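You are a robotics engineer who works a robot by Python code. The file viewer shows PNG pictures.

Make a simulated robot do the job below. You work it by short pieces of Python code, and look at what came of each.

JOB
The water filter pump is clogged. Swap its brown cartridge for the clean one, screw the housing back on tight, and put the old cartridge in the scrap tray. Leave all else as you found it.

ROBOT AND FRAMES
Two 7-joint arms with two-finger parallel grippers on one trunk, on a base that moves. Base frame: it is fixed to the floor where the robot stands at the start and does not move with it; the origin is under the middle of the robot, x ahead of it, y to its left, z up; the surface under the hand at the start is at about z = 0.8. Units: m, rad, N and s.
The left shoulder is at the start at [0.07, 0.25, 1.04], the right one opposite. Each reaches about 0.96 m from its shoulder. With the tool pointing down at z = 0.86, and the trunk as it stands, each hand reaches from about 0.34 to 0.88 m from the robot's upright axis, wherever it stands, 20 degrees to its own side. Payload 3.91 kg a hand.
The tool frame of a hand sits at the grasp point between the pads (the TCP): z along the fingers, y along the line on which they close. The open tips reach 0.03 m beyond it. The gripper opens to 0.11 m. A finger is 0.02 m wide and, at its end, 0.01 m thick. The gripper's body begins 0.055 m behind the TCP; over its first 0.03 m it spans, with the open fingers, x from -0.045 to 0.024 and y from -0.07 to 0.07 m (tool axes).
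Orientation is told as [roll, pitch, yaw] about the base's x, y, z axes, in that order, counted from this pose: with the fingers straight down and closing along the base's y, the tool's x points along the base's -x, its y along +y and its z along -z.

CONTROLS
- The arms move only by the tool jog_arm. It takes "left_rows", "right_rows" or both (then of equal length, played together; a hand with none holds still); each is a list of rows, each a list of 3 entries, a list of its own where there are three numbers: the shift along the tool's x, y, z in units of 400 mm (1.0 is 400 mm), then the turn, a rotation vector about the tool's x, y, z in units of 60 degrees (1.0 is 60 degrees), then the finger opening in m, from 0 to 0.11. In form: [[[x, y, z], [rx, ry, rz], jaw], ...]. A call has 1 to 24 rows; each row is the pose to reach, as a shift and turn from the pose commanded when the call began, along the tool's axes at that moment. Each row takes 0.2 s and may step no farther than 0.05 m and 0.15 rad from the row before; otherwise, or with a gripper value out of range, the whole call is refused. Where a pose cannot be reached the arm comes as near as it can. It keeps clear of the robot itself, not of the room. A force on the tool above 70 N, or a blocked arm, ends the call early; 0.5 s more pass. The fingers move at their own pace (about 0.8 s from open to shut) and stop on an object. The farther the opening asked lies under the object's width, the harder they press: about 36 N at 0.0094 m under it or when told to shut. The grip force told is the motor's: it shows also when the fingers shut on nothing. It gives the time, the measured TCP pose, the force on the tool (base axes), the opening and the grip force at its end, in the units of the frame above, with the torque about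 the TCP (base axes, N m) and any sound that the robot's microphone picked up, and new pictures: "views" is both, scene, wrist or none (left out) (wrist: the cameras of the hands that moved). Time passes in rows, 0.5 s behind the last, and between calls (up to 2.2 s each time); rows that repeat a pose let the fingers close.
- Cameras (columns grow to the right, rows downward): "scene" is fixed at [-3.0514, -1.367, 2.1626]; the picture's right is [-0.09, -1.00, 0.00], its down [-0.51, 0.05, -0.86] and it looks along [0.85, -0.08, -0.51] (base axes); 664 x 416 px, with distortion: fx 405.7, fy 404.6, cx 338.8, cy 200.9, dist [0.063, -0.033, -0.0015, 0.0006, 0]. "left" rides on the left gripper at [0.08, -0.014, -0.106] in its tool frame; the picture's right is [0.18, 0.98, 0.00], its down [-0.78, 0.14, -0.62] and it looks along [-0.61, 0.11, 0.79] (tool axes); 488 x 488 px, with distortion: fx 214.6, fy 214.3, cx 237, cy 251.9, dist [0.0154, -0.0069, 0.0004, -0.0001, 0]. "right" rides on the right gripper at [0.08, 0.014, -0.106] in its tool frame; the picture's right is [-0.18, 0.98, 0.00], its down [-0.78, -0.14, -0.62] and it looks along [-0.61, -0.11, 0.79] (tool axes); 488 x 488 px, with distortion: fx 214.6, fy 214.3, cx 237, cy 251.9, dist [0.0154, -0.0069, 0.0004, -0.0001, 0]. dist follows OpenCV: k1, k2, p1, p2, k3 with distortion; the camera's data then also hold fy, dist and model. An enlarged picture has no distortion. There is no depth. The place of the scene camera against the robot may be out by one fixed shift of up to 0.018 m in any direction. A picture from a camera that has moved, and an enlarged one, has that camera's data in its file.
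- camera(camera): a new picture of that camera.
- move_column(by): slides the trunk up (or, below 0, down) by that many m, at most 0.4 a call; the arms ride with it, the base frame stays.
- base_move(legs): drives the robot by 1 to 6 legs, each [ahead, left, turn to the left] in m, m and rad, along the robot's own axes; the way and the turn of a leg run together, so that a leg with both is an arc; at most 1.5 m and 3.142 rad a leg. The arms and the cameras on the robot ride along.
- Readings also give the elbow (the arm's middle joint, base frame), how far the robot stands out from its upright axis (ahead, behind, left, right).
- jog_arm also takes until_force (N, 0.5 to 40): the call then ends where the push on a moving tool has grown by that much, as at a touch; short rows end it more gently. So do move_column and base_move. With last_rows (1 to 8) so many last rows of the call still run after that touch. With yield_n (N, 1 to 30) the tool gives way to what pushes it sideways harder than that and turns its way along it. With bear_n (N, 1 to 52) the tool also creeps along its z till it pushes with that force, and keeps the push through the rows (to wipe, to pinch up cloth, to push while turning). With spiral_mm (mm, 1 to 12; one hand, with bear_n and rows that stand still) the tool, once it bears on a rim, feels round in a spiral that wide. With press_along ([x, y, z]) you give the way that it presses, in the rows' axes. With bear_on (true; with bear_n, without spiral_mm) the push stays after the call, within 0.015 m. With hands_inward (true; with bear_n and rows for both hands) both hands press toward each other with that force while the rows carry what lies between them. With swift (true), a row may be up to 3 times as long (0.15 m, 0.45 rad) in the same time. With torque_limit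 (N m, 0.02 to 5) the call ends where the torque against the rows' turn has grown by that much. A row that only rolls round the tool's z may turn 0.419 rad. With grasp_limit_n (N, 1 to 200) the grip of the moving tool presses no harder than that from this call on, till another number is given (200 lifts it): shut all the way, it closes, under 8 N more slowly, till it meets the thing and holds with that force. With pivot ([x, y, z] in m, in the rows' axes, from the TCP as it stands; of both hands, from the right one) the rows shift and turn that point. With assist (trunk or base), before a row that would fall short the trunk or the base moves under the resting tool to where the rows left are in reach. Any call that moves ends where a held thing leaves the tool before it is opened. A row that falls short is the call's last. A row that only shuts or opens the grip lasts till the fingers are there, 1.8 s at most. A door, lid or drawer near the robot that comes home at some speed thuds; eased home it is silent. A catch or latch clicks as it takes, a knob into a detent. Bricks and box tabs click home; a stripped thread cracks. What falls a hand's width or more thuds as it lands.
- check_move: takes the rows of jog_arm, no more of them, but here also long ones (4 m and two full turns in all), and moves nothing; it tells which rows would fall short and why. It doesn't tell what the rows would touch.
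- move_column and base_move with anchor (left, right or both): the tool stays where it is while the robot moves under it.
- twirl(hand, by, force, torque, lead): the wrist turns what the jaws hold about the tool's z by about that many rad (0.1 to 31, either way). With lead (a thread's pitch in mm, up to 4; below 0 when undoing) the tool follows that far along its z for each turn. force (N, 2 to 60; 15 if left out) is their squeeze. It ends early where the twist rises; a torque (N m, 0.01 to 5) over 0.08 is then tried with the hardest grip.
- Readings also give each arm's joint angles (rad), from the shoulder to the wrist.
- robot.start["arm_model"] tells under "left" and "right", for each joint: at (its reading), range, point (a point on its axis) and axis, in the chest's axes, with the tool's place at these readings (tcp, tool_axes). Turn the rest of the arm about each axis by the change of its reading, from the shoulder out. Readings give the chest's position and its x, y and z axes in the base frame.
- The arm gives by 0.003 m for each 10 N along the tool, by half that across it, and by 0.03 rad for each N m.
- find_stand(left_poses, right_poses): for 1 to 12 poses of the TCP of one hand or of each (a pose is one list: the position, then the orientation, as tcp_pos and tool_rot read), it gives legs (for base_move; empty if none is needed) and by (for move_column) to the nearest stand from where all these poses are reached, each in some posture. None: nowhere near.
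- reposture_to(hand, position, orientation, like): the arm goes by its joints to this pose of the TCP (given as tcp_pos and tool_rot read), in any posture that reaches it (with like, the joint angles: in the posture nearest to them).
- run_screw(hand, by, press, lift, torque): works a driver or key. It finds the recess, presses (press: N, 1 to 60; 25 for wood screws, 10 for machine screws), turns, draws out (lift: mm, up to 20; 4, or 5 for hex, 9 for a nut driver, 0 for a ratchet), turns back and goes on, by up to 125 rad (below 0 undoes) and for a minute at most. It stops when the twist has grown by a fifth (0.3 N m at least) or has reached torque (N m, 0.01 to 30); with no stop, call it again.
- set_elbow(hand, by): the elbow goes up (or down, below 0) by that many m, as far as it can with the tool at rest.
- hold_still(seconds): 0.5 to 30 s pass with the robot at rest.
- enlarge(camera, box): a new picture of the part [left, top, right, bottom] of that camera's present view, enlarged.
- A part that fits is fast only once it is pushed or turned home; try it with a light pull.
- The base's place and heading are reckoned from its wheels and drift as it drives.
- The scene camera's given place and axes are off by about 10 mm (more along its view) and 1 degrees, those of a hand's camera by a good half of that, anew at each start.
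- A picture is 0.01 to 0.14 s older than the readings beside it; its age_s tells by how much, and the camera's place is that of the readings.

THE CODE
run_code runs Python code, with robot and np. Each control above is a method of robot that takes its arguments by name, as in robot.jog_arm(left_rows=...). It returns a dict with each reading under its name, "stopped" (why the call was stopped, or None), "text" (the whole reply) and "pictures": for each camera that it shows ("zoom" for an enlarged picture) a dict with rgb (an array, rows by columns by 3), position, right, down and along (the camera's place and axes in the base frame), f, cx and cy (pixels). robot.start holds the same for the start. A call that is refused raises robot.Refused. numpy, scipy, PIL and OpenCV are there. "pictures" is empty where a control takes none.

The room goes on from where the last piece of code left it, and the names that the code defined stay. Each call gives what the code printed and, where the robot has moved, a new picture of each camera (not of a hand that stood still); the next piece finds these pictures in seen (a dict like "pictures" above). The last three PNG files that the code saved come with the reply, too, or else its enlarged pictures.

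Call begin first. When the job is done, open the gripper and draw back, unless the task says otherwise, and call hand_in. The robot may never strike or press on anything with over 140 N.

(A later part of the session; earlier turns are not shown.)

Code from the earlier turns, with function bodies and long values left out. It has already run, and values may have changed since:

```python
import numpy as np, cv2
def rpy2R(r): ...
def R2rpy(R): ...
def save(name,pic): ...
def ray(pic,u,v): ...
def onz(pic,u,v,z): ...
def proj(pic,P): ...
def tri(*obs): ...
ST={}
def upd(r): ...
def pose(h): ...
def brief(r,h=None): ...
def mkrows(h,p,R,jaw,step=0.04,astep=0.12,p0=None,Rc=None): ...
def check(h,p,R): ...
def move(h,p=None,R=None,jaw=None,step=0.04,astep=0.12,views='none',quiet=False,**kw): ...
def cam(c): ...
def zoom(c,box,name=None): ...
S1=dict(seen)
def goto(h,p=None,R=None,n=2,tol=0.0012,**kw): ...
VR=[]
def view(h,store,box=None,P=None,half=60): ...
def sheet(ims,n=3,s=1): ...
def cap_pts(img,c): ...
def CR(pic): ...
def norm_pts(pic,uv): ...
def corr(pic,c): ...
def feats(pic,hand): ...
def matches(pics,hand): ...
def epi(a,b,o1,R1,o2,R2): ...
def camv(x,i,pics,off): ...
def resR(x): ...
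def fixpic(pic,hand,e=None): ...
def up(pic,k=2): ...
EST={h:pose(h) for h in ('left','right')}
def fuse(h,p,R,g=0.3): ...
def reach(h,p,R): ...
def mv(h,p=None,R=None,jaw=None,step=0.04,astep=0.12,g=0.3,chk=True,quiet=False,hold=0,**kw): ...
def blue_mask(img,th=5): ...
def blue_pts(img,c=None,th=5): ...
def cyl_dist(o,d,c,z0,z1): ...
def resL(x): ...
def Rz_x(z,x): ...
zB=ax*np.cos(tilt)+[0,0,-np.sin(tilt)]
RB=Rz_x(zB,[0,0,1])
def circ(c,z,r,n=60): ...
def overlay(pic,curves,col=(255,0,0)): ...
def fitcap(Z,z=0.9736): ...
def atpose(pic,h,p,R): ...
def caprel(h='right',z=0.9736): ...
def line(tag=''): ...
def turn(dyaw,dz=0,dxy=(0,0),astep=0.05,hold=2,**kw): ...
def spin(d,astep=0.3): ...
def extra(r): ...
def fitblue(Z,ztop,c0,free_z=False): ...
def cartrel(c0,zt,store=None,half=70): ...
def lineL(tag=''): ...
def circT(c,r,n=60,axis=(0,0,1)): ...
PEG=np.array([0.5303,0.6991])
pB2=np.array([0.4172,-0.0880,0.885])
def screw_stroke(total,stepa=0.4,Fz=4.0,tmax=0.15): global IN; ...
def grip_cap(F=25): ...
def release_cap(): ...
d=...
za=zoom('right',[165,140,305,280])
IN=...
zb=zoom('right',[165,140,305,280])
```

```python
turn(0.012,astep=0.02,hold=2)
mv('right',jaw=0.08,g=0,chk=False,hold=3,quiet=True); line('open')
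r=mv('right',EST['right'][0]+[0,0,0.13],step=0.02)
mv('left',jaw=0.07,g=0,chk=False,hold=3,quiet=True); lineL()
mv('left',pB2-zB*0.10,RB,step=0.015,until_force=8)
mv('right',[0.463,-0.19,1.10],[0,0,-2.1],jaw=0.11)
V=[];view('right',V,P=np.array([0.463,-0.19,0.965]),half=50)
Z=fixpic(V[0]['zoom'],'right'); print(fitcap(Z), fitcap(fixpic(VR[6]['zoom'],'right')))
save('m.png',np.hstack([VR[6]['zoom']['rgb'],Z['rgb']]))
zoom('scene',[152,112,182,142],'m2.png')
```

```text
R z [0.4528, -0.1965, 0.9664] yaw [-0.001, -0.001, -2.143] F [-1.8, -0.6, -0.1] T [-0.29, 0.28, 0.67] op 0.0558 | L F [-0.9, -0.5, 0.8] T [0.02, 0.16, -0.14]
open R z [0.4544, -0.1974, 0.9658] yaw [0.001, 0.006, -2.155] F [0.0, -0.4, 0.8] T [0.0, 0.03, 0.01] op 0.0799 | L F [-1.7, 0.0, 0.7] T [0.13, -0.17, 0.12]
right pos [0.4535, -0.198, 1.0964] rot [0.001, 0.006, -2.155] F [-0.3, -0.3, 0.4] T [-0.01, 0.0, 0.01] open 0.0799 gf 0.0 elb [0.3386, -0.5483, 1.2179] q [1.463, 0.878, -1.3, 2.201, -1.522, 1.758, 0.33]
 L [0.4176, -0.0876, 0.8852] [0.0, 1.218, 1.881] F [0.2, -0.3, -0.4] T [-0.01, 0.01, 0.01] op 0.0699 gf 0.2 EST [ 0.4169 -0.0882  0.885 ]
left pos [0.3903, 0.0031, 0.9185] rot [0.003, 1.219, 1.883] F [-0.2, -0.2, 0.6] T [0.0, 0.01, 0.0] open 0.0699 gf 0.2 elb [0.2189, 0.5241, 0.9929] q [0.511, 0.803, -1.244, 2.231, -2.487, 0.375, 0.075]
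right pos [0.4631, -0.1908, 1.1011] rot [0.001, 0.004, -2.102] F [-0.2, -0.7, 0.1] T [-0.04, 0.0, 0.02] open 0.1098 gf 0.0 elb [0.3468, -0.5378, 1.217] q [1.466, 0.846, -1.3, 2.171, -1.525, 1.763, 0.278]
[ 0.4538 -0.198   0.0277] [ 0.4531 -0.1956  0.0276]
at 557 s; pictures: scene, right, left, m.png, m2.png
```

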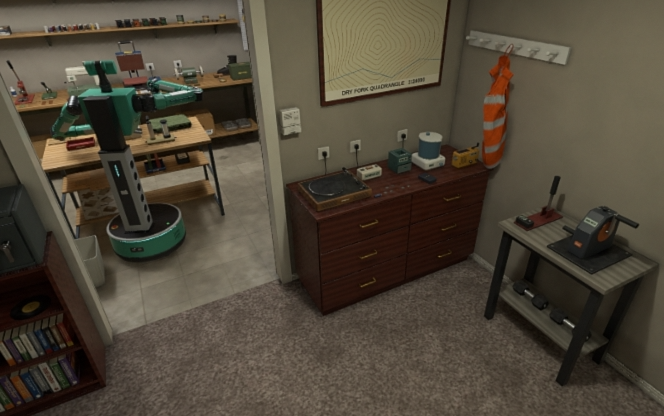

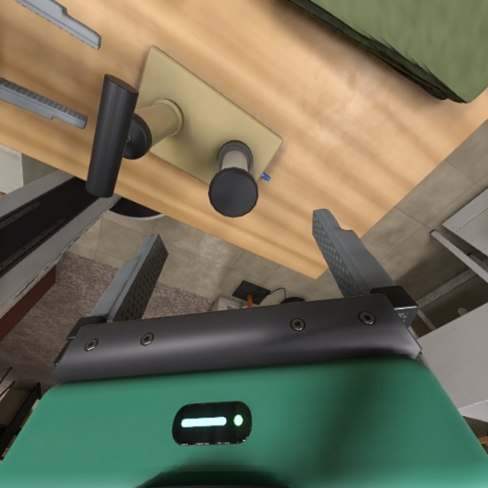

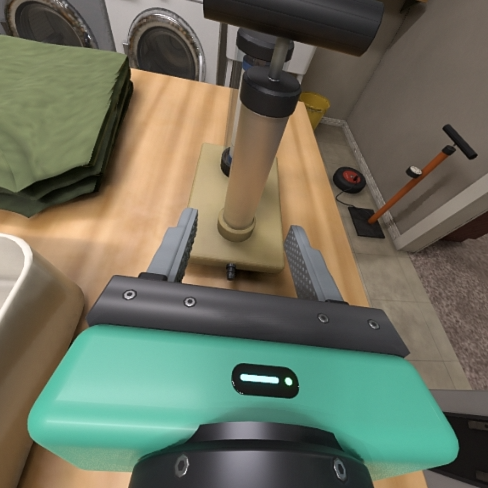

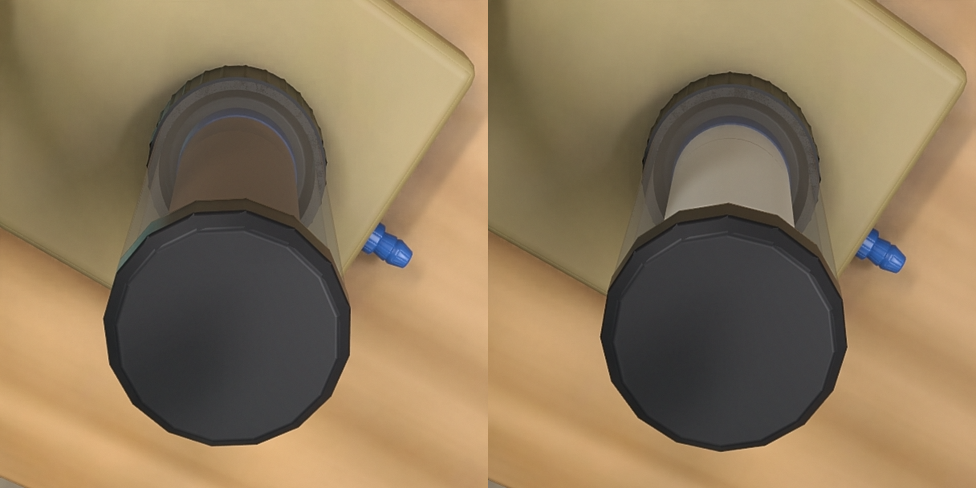

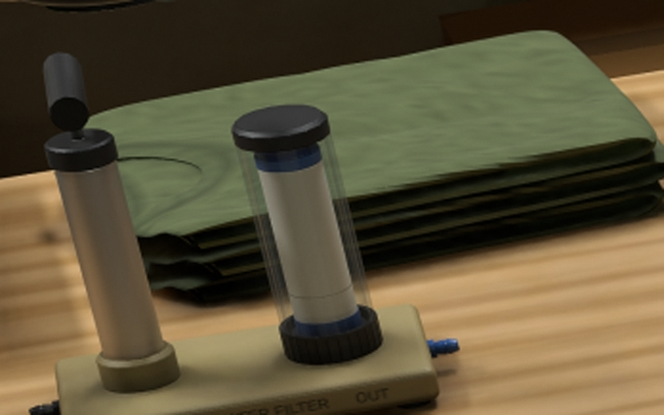

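```python
mv('right',[0.42,-0.40,1.15],[0,0,-0.3])
mv('left',[0.40,0.05,1.08],RB)
mv('left',[0.45,0.25,1.14],[0,0.3,2.4])
psi=0.93
RG=rpy2R([0,np.radians(60),psi+np.pi]); zG=RG[:,2]
pG=np.r_[PEG,0.882]-0.017*zG
print(pG,zG)
mv('left',[0.50,0.55,1.12],[0,0.2,3.6])
for p in (pG-0.08*zG+[0,0,0.05],pG):
    print(reach('left',p,RG)[1])
```

```text
right pos [0.4193, -0.4013, 1.1522] rot [-0.001, 0.001, -0.295] F [-0.8, 0.6, 0.6] T [0.03, 0.02, 0.01] open 0.1098 gf 0.1 elb [0.154, -0.6432, 1.2414] q [1.424, 1.405, -1.112, 2.189, -1.408, 1.84, -2.047]
left pos [0.399, 0.0512, 1.079] rot [0.004, 1.219, 1.882] F [-0.8, 0.1, 0.5] T [-0.02, 0.01, 0.03] open 0.0699 gf 0.1 elb [0.2478, 0.574, 1.092] q [0.831, 0.998, -1.134, 2.475, -2.149, 0.524, 0.185]
left pos [0.4516, 0.2498, 1.1391] rot [0.0, 0.303, 2.4] F [0.9, -0.4, 0.3] T [0.0, 0.01, 0.01] open 0.0699 gf 0.1 elb [0.2517, 0.6067, 1.2134] q [1.344, 1.138, -1.051, 2.313, -1.553, 1.587, 0.412]
[0.5215 0.6873 0.8905] [ 0.5177  0.6942 -0.5   ]
  reset EST; miss [-0.0047  0.0015 -0.0016]
left pos [0.4953, 0.5515, 1.1184] rot [0.003, 0.198, -2.679] F [0.2, 0.4, -0.3] T [-0.03, 0.0, 0.01] open 0.0699 gf 0.0 elb [0.1127, 0.649, 1.2393] q [1.201, 1.51, -1.019, 1.885, -1.679, 1.613, 0.817]
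left hand would fall short: row 7 (row 7: joint 5 at its end (1 is at the shoulder); short by 0.01 m and 0.052 rad; another posture of the arm reaches the last pose; with assist the robot looks for a place from which the rows are in reach)
left hand would fall short: row 7 (row 7: joint 5 at its end (1 is at the shoulder); short by 0.033 m and 0.122 rad; another posture of the arm reaches the last pose; with assist the robot looks for a place from which the rows are in reach)
at 568 s; pictures: scene, right, left
```

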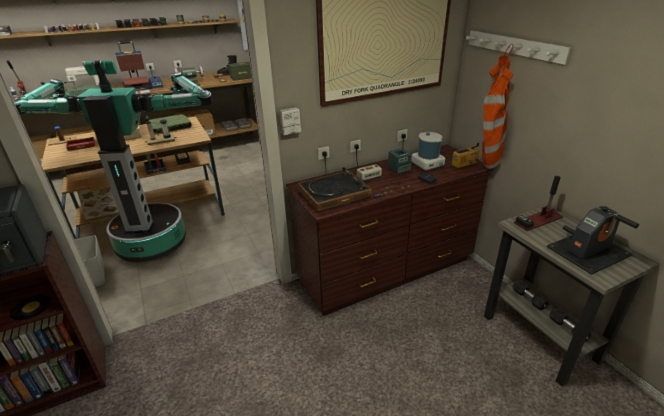

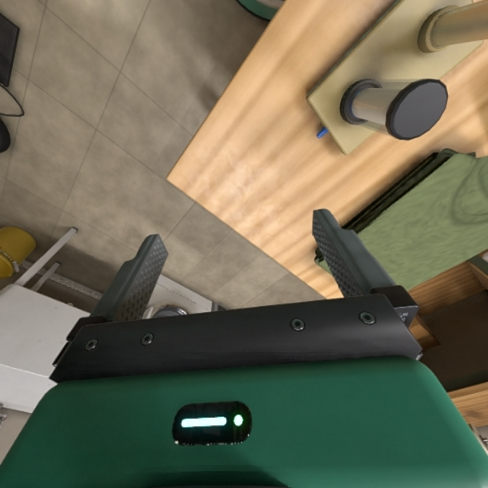

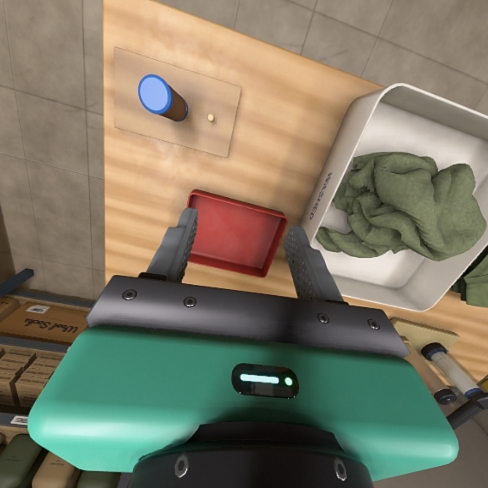

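```python
Lt=fixpic(cam('left'),'left')
cs=np.array([onz(Lt,u,v,0.833) for u,v in [(190,190),(287,215),(264,277)]]); print(cs)
for psi in (0.4,0.0,-0.4,-0.8,-1.2):
    RG=rpy2R([0,np.radians(60),psi+np.pi]); zG=RG[:,2]
    pG=np.r_[PEG,0.882]-0.017*zG
    print(psi,reach('left',pG-0.08*zG+[0,0,0.03],RG)[1][:150],'|',reach('left',pG,RG)[1][:150])
TC=np.array([0.397,0.488]); u=np.array([-0.375,0.927]); au=np.arctan2(u[1],u[0])
RY=rpy2R([0,np.radians(-30),au+np.pi]); zY=RY[:,2]
pY=np.r_[TC+0.0135*u,0.821]-0.017*zY
print(pY,zY,reach('left',pY,RY)[1])
```

```text
[[0.4338 0.6098 0.833 ]
 [0.5057 0.4286 0.833 ]
 [0.3643 0.3708 0.833 ]]
0.4 every row is in reach | every row is in reach
0.0 every row is in reach | every row is in reach
-0.4 every row is in reach | every row is in reach
-0.8 every row is in reach | every row is in reach
-1.2 left hand would fall short: row 13 (row 13: the arm is stretched; short by 0.016 m and 0.105 rad; no clear posture reaches the last pose from here; it | left hand would fall short: row 13 (row 13: the arm is stretched; short by 0.004 m and 0.035 rad; the last pose is in reach with the trunk moved by -0
[0.3887 0.5084 0.8357] [ 0.1875 -0.4635 -0.866 ] every row is in reach
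at 568 s; pictures: scene
```

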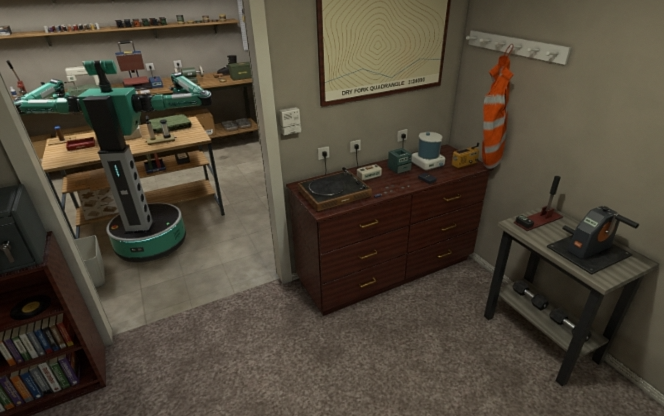

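```python
psi=-0.2
RG=rpy2R([0,np.radians(60),psi+np.pi]); zG=RG[:,2]
pG=np.r_[PEG,0.882]-0.017*zG
mv('left',pG-0.09*zG+[0,0,0.10],RG,jaw=0.075)
mv('left',pG-0.06*zG,RG,step=0.02)
r=upd(robot.hold_still(seconds=0.5))
Zq=zoom('left',[160,90,330,260]); Z=atpose(Zq,'left',*EST['left'])
cur=[circ(PEG,z,0.0192) for z in (0.809,0.882,0.9265)]
save('m.png',np.hstack([overlay(Z,cur),overlay(fixpic(Zq,'left'),cur)]))
```

```text
left pos [0.4429, 0.716, 1.0362] rot [-0.002, 1.048, 2.935] F [0.1, 0.1, 0.0] T [-0.01, 0.02, -0.02] open 0.075 gf 0.1 elb [-0.0578, 0.6271, 1.2213] q [1.684, 1.951, -1.918, 1.653, -0.703, 0.531, -1.117]
left pos [0.4676, 0.7113, 0.9208] rot [-0.002, 1.048, 2.935] F [-0.4, -0.4, 0.6] T [-0.01, 0.04, 0.03] open 0.075 gf 0.1 elb [-0.0112, 0.6362, 1.1781] q [2.082, 1.862, -2.501, 1.499, -0.415, 0.424, -1.503]
at 573 s; pictures: scene, left, m.png
```

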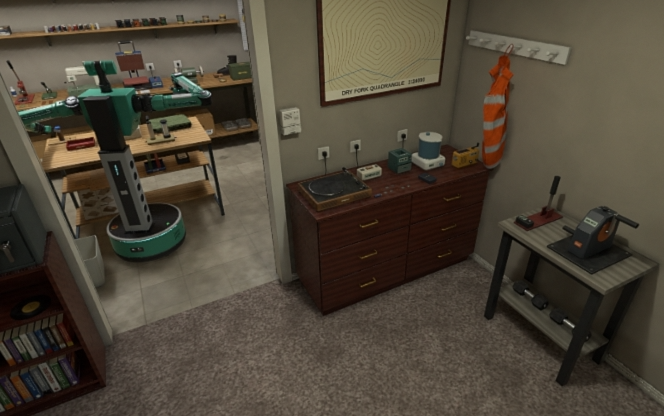

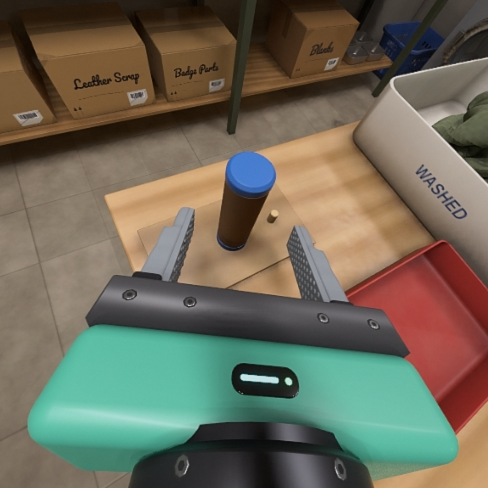

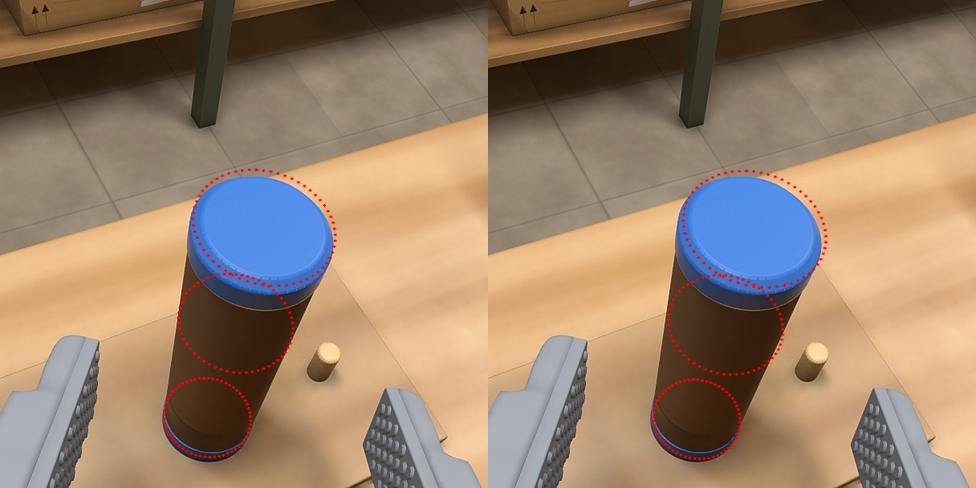

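```python
pG2=pG-RG[:,1]*0.0008-0.001*np.array([np.cos(psi),np.sin(psi),0])
r=mv('left',pG2,RG,step=0.01,until_force=4)
if not r['stopped']:
    mv('left',jaw=0.0,grasp_limit_n=8,hold=3,g=0,chk=False,quiet=True); lineL('light')
    mv('left',jaw=0.0,grasp_limit_n=25,hold=3,g=0,chk=False,quiet=True); lineL('firm')
    G0=zoom('left',[140,90,350,300]); GP=EST['left']
    r=mv('left',EST['left'][0]+[0,0,0.035],step=0.004,g=0,until_force=6); extra(r)
    if not r['stopped']: mv('left',EST['left'][0]+[0,0,0.10],step=0.02)
    save('m.png',np.hstack([G0['rgb'],zoom('left',[140,90,350,300])['rgb']])); zoom('scene',[40,100,110,160],'m2.png')
```

```text
left pos [0.5169, 0.7015, 0.8908] rot [-0.005, 1.049, 2.934] F [-0.7, 0.6, 0.1] T [0.02, -0.02, -0.01] open 0.075 gf 0.0 elb [0.0898, 0.6461, 1.2328] q [1.829, 1.559, -2.58, 1.389, 0.572, 0.412, -2.238]
light L [0.5164, 0.7011, 0.8903] [-0.005, 1.047, 2.941] F [-0.2, 0.8, -0.2] T [-0.07, 0.03, -0.02] op 0.0374 gf 5.1 EST [0.5156 0.7026 0.8906]
firm L [0.5165, 0.7019, 0.8904] [-0.004, 1.043, 2.941] F [1.2, 0.0, -0.3] T [0.02, 0.02, 0.02] op 0.0368 gf 24.1 EST [0.5156 0.7026 0.8906]
left pos [0.5175, 0.7023, 0.9267] rot [-0.004, 1.05, 2.941] F [0.2, 0.5, -1.7] T [0.03, 0.0, 0.0] open 0.0368 gf 23.9 elb [0.0556, 0.6513, 1.2312] q [1.806, 1.648, -2.405, 1.449, 0.171, 0.351, -1.901]
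left pos [0.519, 0.7039, 1.0273] rot [-0.004, 1.05, 2.941] F [-0.1, -0.9, -1.6] T [0.0, 0.02, -0.01] open 0.0368 gf 23.9 elb [0.0155, 0.6447, 1.2465] q [1.494, 1.751, -1.84, 1.559, -0.517, 0.398, -1.204]
at 584 s; pictures: scene, left, m.png, m2.png
```

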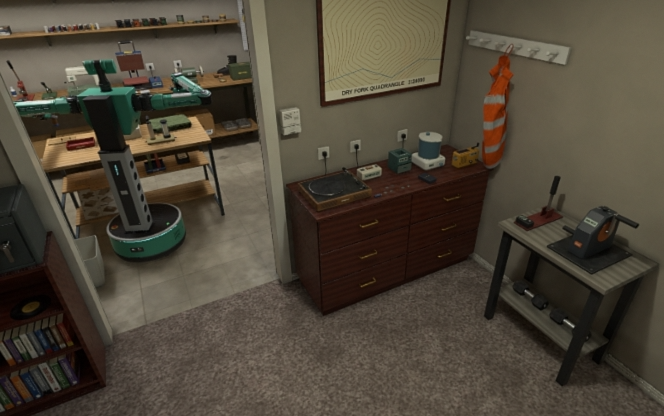

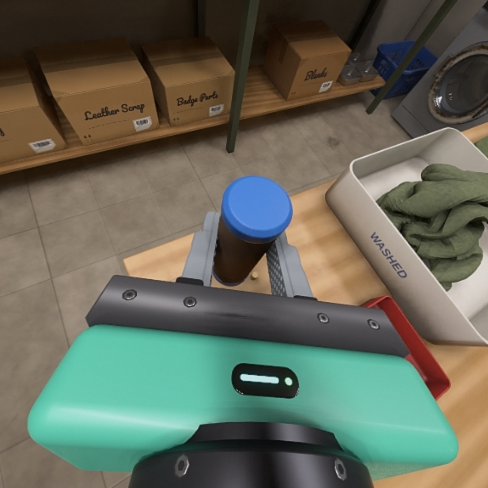

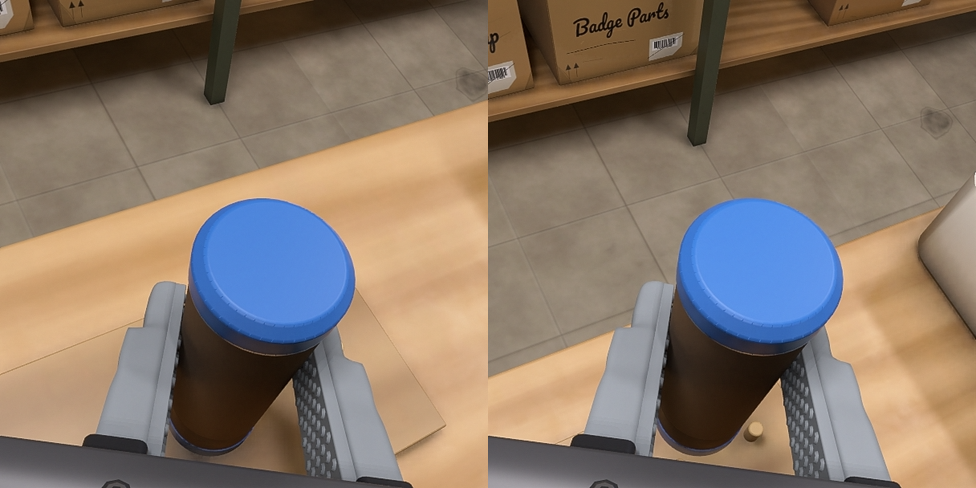

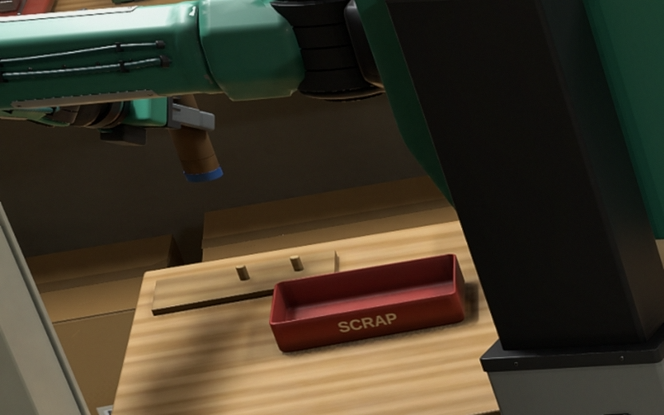

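```python
TC=np.array([0.398,0.489])
pY=np.r_[TC+0.0135*u,0.821]-0.016*zY
mv('left',[0.47,0.62,1.05],[0,0,3.1],step=0.02,astep=0.08)
mv('left',[0.43,0.56,1.05],[0,0,4.6],step=0.02,astep=0.1)
mv('left',pY+[0,0,0.18],RY,step=0.02,astep=0.08)
print(reach('left',pY,RY)[1])
mv('left',pY+[0,0,0.06],RY,step=0.02)
zoom('scene',[50,110,110,160],'m2.png')
```

```text
left pos [0.4698, 0.6183, 1.0499] rot [0.004, 0.003, 3.098] F [0.4, 0.3, -1.3] T [0.0, -0.06, -0.02] open 0.0368 gf 23.8 elb [0.0969, 0.6525, 1.2434] q [1.162, 1.552, -1.171, 1.691, -1.578, 1.555, 0.093]
left pos [0.4298, 0.559, 1.049] rot [-0.003, 0.001, -1.681] F [0.5, -0.5, -1.1] T [0.01, -0.02, 0.03] open 0.0368 gf 23.5 elb [0.0709, 0.649, 1.2588] q [1.093, 1.628, -1.134, 1.927, -1.56, 1.524, 1.765]
left pos [0.3896, 0.508, 1.0151] rot [-0.006, -0.527, -1.184] F [0.1, 0.8, -0.9] T [0.02, 0.01, 0.02] open 0.0368 gf 23.6 elb [0.001, 0.6435, 1.2811] q [1.112, 1.82, -1.384, 1.995, -1.065, 1.049, 1.936]
every row is in reach
left pos [0.3898, 0.5084, 0.8961] rot [-0.006, -0.525, -1.186] F [-0.5, 0.0, -2.2] T [0.06, -0.01, 0.02] open 0.0368 gf 23.6 elb [0.0439, 0.6536, 1.2632] q [0.967, 1.695, -1.543, 1.888, -1.072, 0.789, 1.787]
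at 596 s; pictures: scene, left, m2.png
```

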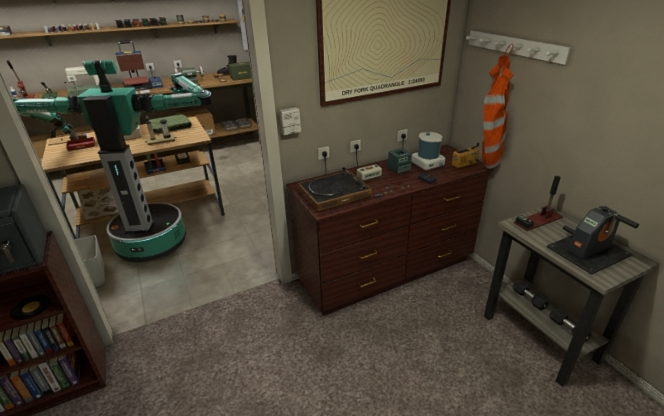

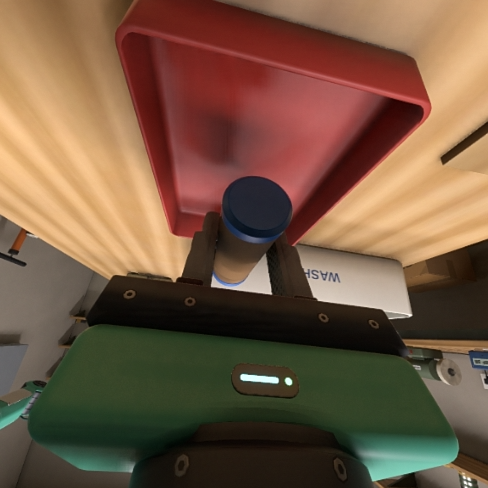

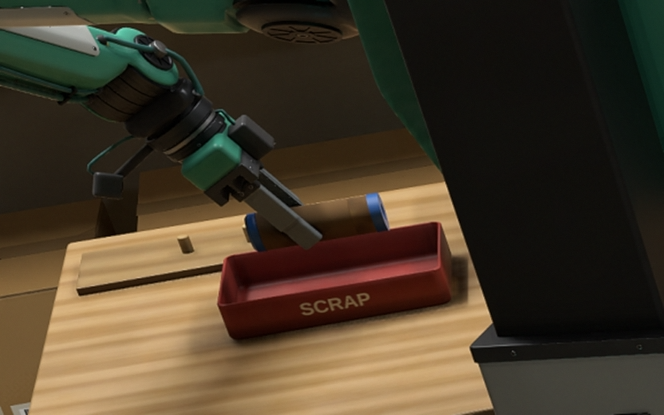

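```python
mv('left',pY+[0,0,0.02],RY,step=0.005,until_force=3,g=0,chk=False)
r=mv('left',pY+[0,0,-0.012],RY,step=0.002,until_force=2.5,g=0,chk=False)
r=upd(robot.hold_still(seconds=0.7)); lineL()
zoom('scene',[55,120,105,160],'m2.png')
```

```text
left pos [0.3894, 0.5091, 0.854] rot [0.006, -0.522, -1.191] F [0.5, 0.7, -1.4] T [0.02, 0.01, 0.02] open 0.0368 gf 23.7 elb [0.0652, 0.6485, 1.2474] q [0.916, 1.637, -1.587, 1.838, -1.061, 0.698, 1.731]
left pos [0.3897, 0.5108, 0.8368] rot [0.007, -0.523, -1.194] F [0.1, 0.6, -1.0] T [-0.05, -0.04, 0.0] open 0.0368 gf 24.1 elb [0.0749, 0.648, 1.2396] q [0.894, 1.607, -1.602, 1.805, -1.037, 0.667, 1.691]
STOPPED: stopped in row 11 (left hand): the force on the tool changed by as much as was asked; the commanded pose now lies on the row's line, as far along as the tool got
 L [0.3896, 0.5103, 0.8368] [0.007, -0.522, -1.192] F [-0.1, 0.1, -0.1] T [-0.06, -0.02, 0.02] op 0.0368 gf 23.7 EST [0.3897 0.5108 0.8368]
at 601 s; pictures: scene, left, m2.png
```

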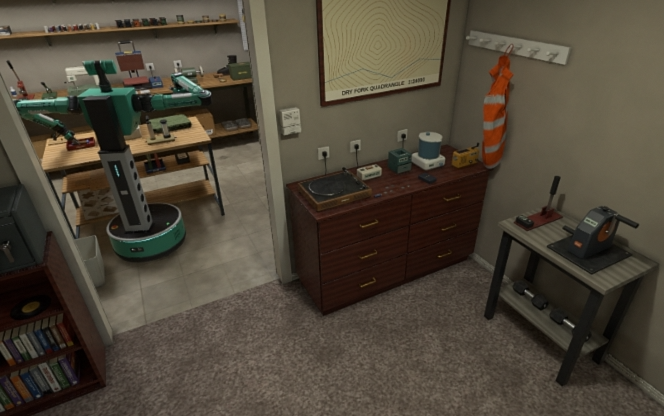

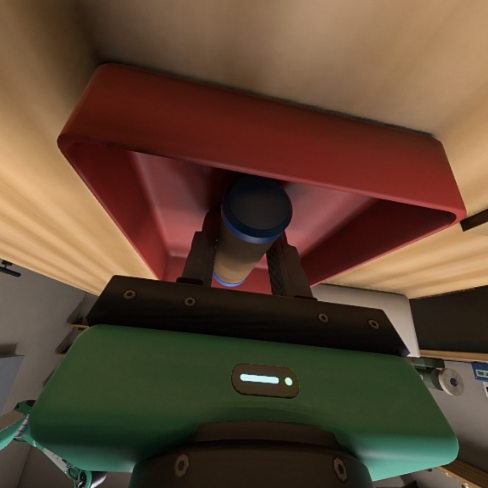

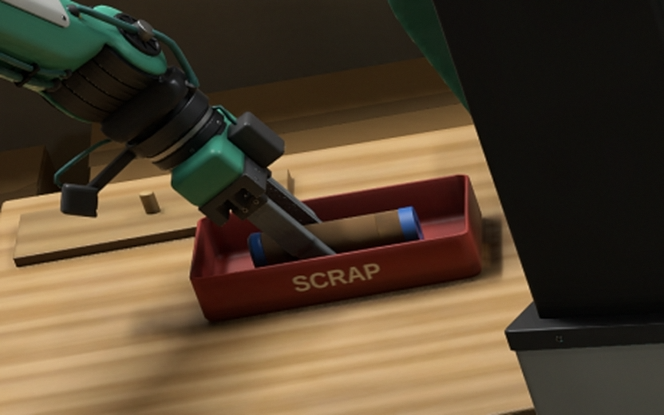

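```python
mv('left',jaw=0.042,g=0,chk=False,hold=5,quiet=True); lineL()
mv('left',jaw=0.055,g=0,chk=False,hold=4,quiet=True); lineL()
r=mv('left',EST['left'][0]+[0,0,0.06],step=0.008,g=0,until_force=5); extra(r)
mv('left',EST['left'][0]+[0,0,0.14],step=0.03)
mv('left',[0.42,0.48,1.12],[0,0,3.6],jaw=0.11)
mv('left',[0.45,0.50,1.12],[0,0,1.9])
r=upd(robot.hold_still(seconds=3))
a=cam('left'); r=upd(robot.hold_still(seconds=3)); b=cam('left')
save('m.png',np.hstack([a['rgb'],b['rgb']]))
zoom('scene',[40,100,220,180],'m2.png')
```

```text
L [0.3895, 0.5107, 0.8369] [0.006, -0.523, -1.192] F [-0.1, -0.4, -0.3] T [0.01, -0.01, 0.02] op 0.042 gf 0.1 EST [0.3897 0.5108 0.8368]
 L [0.3913, 0.5092, 0.8364] [0.004, -0.523, -1.192] F [-0.1, 1.0, 0.2] T [0.03, 0.01, -0.01] op 0.0548 gf 0.2 EST [0.3897 0.5108 0.8368]
left pos [0.3923, 0.511, 0.8981] rot [0.006, -0.523, -1.192] F [-0.5, -0.1, 0.6] T [0.02, -0.05, 0.01] open 0.0548 gf 0.1 elb [0.0457, 0.6502, 1.263] q [0.93, 1.698, -1.506, 1.89, -1.07, 0.78, 1.782]
left pos [0.3914, 0.5093, 1.0352] rot [0.006, -0.523, -1.192] F [0.5, 0.0, -0.1] T [0.01, -0.01, -0.01] open 0.0548 gf 0.1 elb [-0.0039, 0.6405, 1.2916] q [1.061, 1.84, -1.293, 2.0, -1.042, 1.075, 1.941]
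left pos [0.421, 0.4797, 1.1203] rot [0.0, -0.002, -2.678] F [0.7, -0.3, -0.2] T [0.04, -0.01, -0.02] open 0.1096 gf 0.1 elb [0.0951, 0.6499, 1.2457] q [1.148, 1.552, -0.953, 2.086, -1.478, 1.745, 1.005]
left pos [0.4513, 0.4998, 1.1207] rot [0.002, 0.003, 1.903] F [0.1, 0.5, -0.1] T [0.0, -0.04, 0.01] open 0.1096 gf 0.0 elb [0.1155, 0.6491, 1.2365] q [1.105, 1.492, -0.897, 1.974, -1.518, 1.775, -0.763]
at 622 s; pictures: scene, left, m.png, m2.png
```

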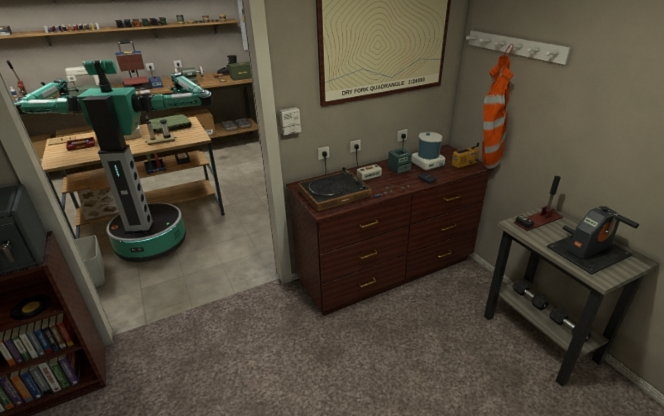

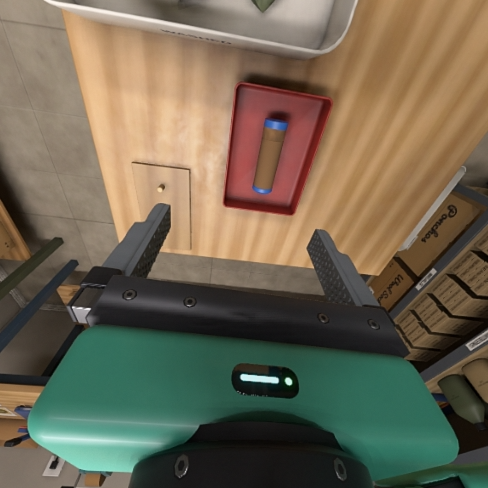

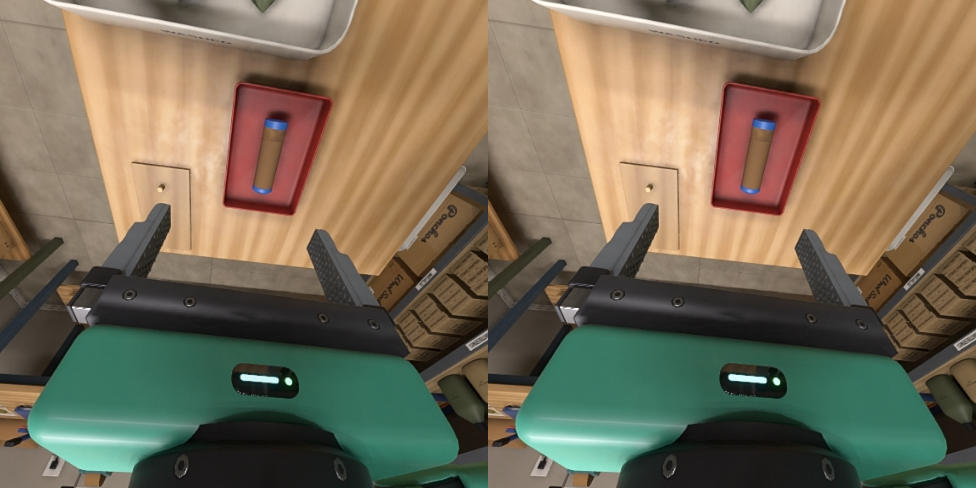

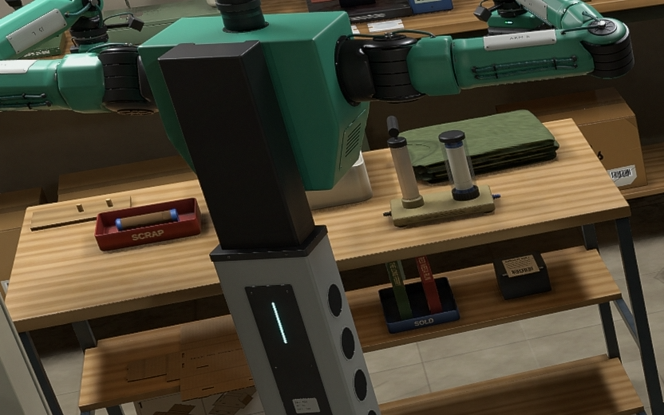

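```python
mv('left',[0.5489,0.0938,1.2073],[0,0,0.0])
mv('right',[0.4185,-0.4015,1.2718],[0,0,0.0])
r=upd(robot.hold_still(seconds=1))
save('m.png',sheet([S1['right']['rgb'],cam('right')['rgb'],S1['left']['rgb'],cam('left')['rgb']],n=2))
zoom('scene',[145,110,185,150],'m2.png')
```

```text
left pos [0.5492, 0.0922, 1.2063] rot [0.0, 0.004, 0.0] F [-0.2, -0.5, -0.5] T [0.0, 0.0, 0.02] open 0.1096 gf 0.1 elb [0.4159, 0.435, 1.324] q [1.785, 0.525, -1.442, 1.756, -1.34, 1.766, -1.878]
right pos [0.4162, -0.4024, 1.2711] rot [-0.005, 0.0, -0.002] F [0.1, -0.8, 0.1] T [-0.02, 0.04, 0.0] open 0.1098 gf 0.1 elb [0.1763, -0.6353, 1.2999] q [2.032, 1.323, -1.442, 2.054, -1.18, 2.016, -2.313]
at 629 s; pictures: scene, right, left, m.png, m2.png
```

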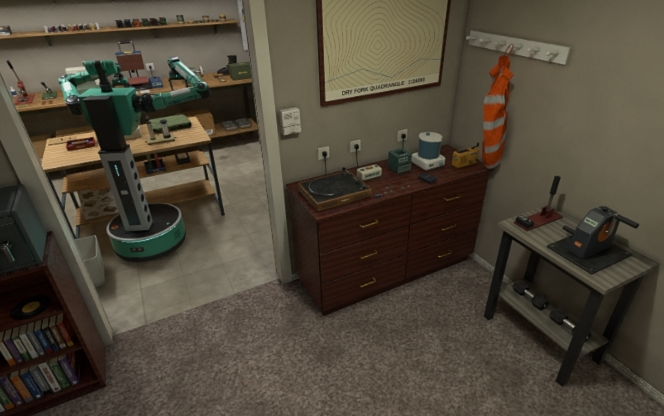

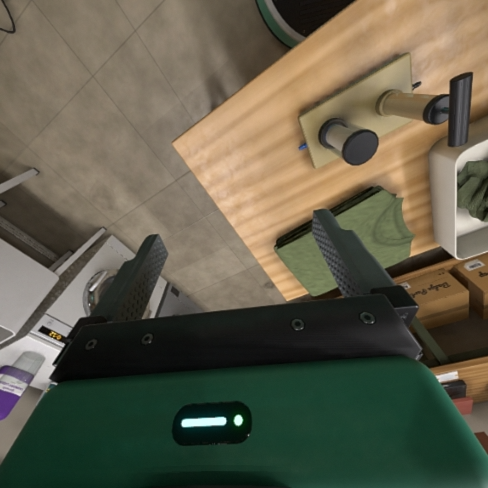

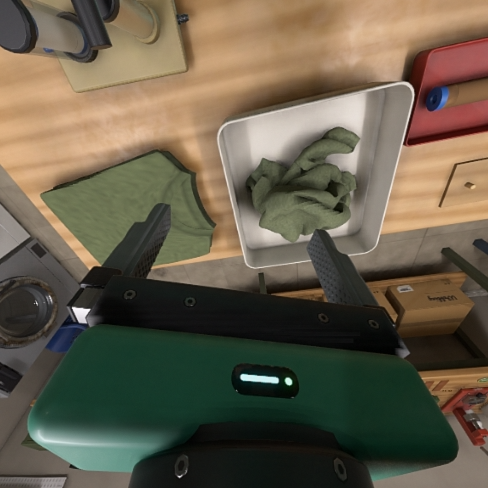

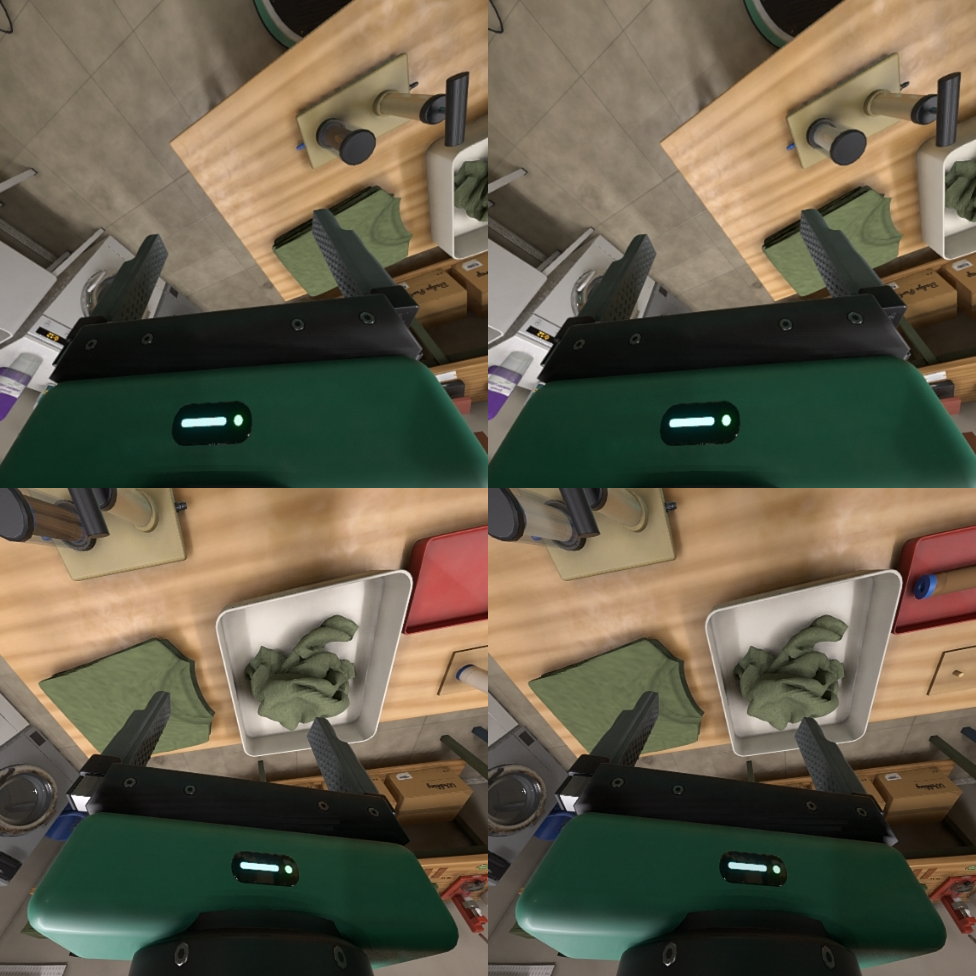

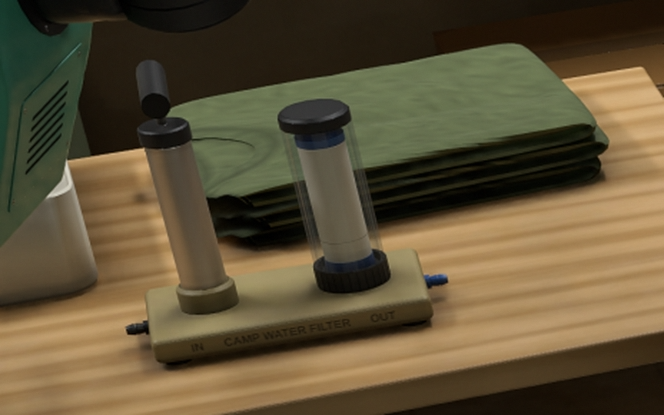

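Request:
hand_in()

```text
Handed in.
```

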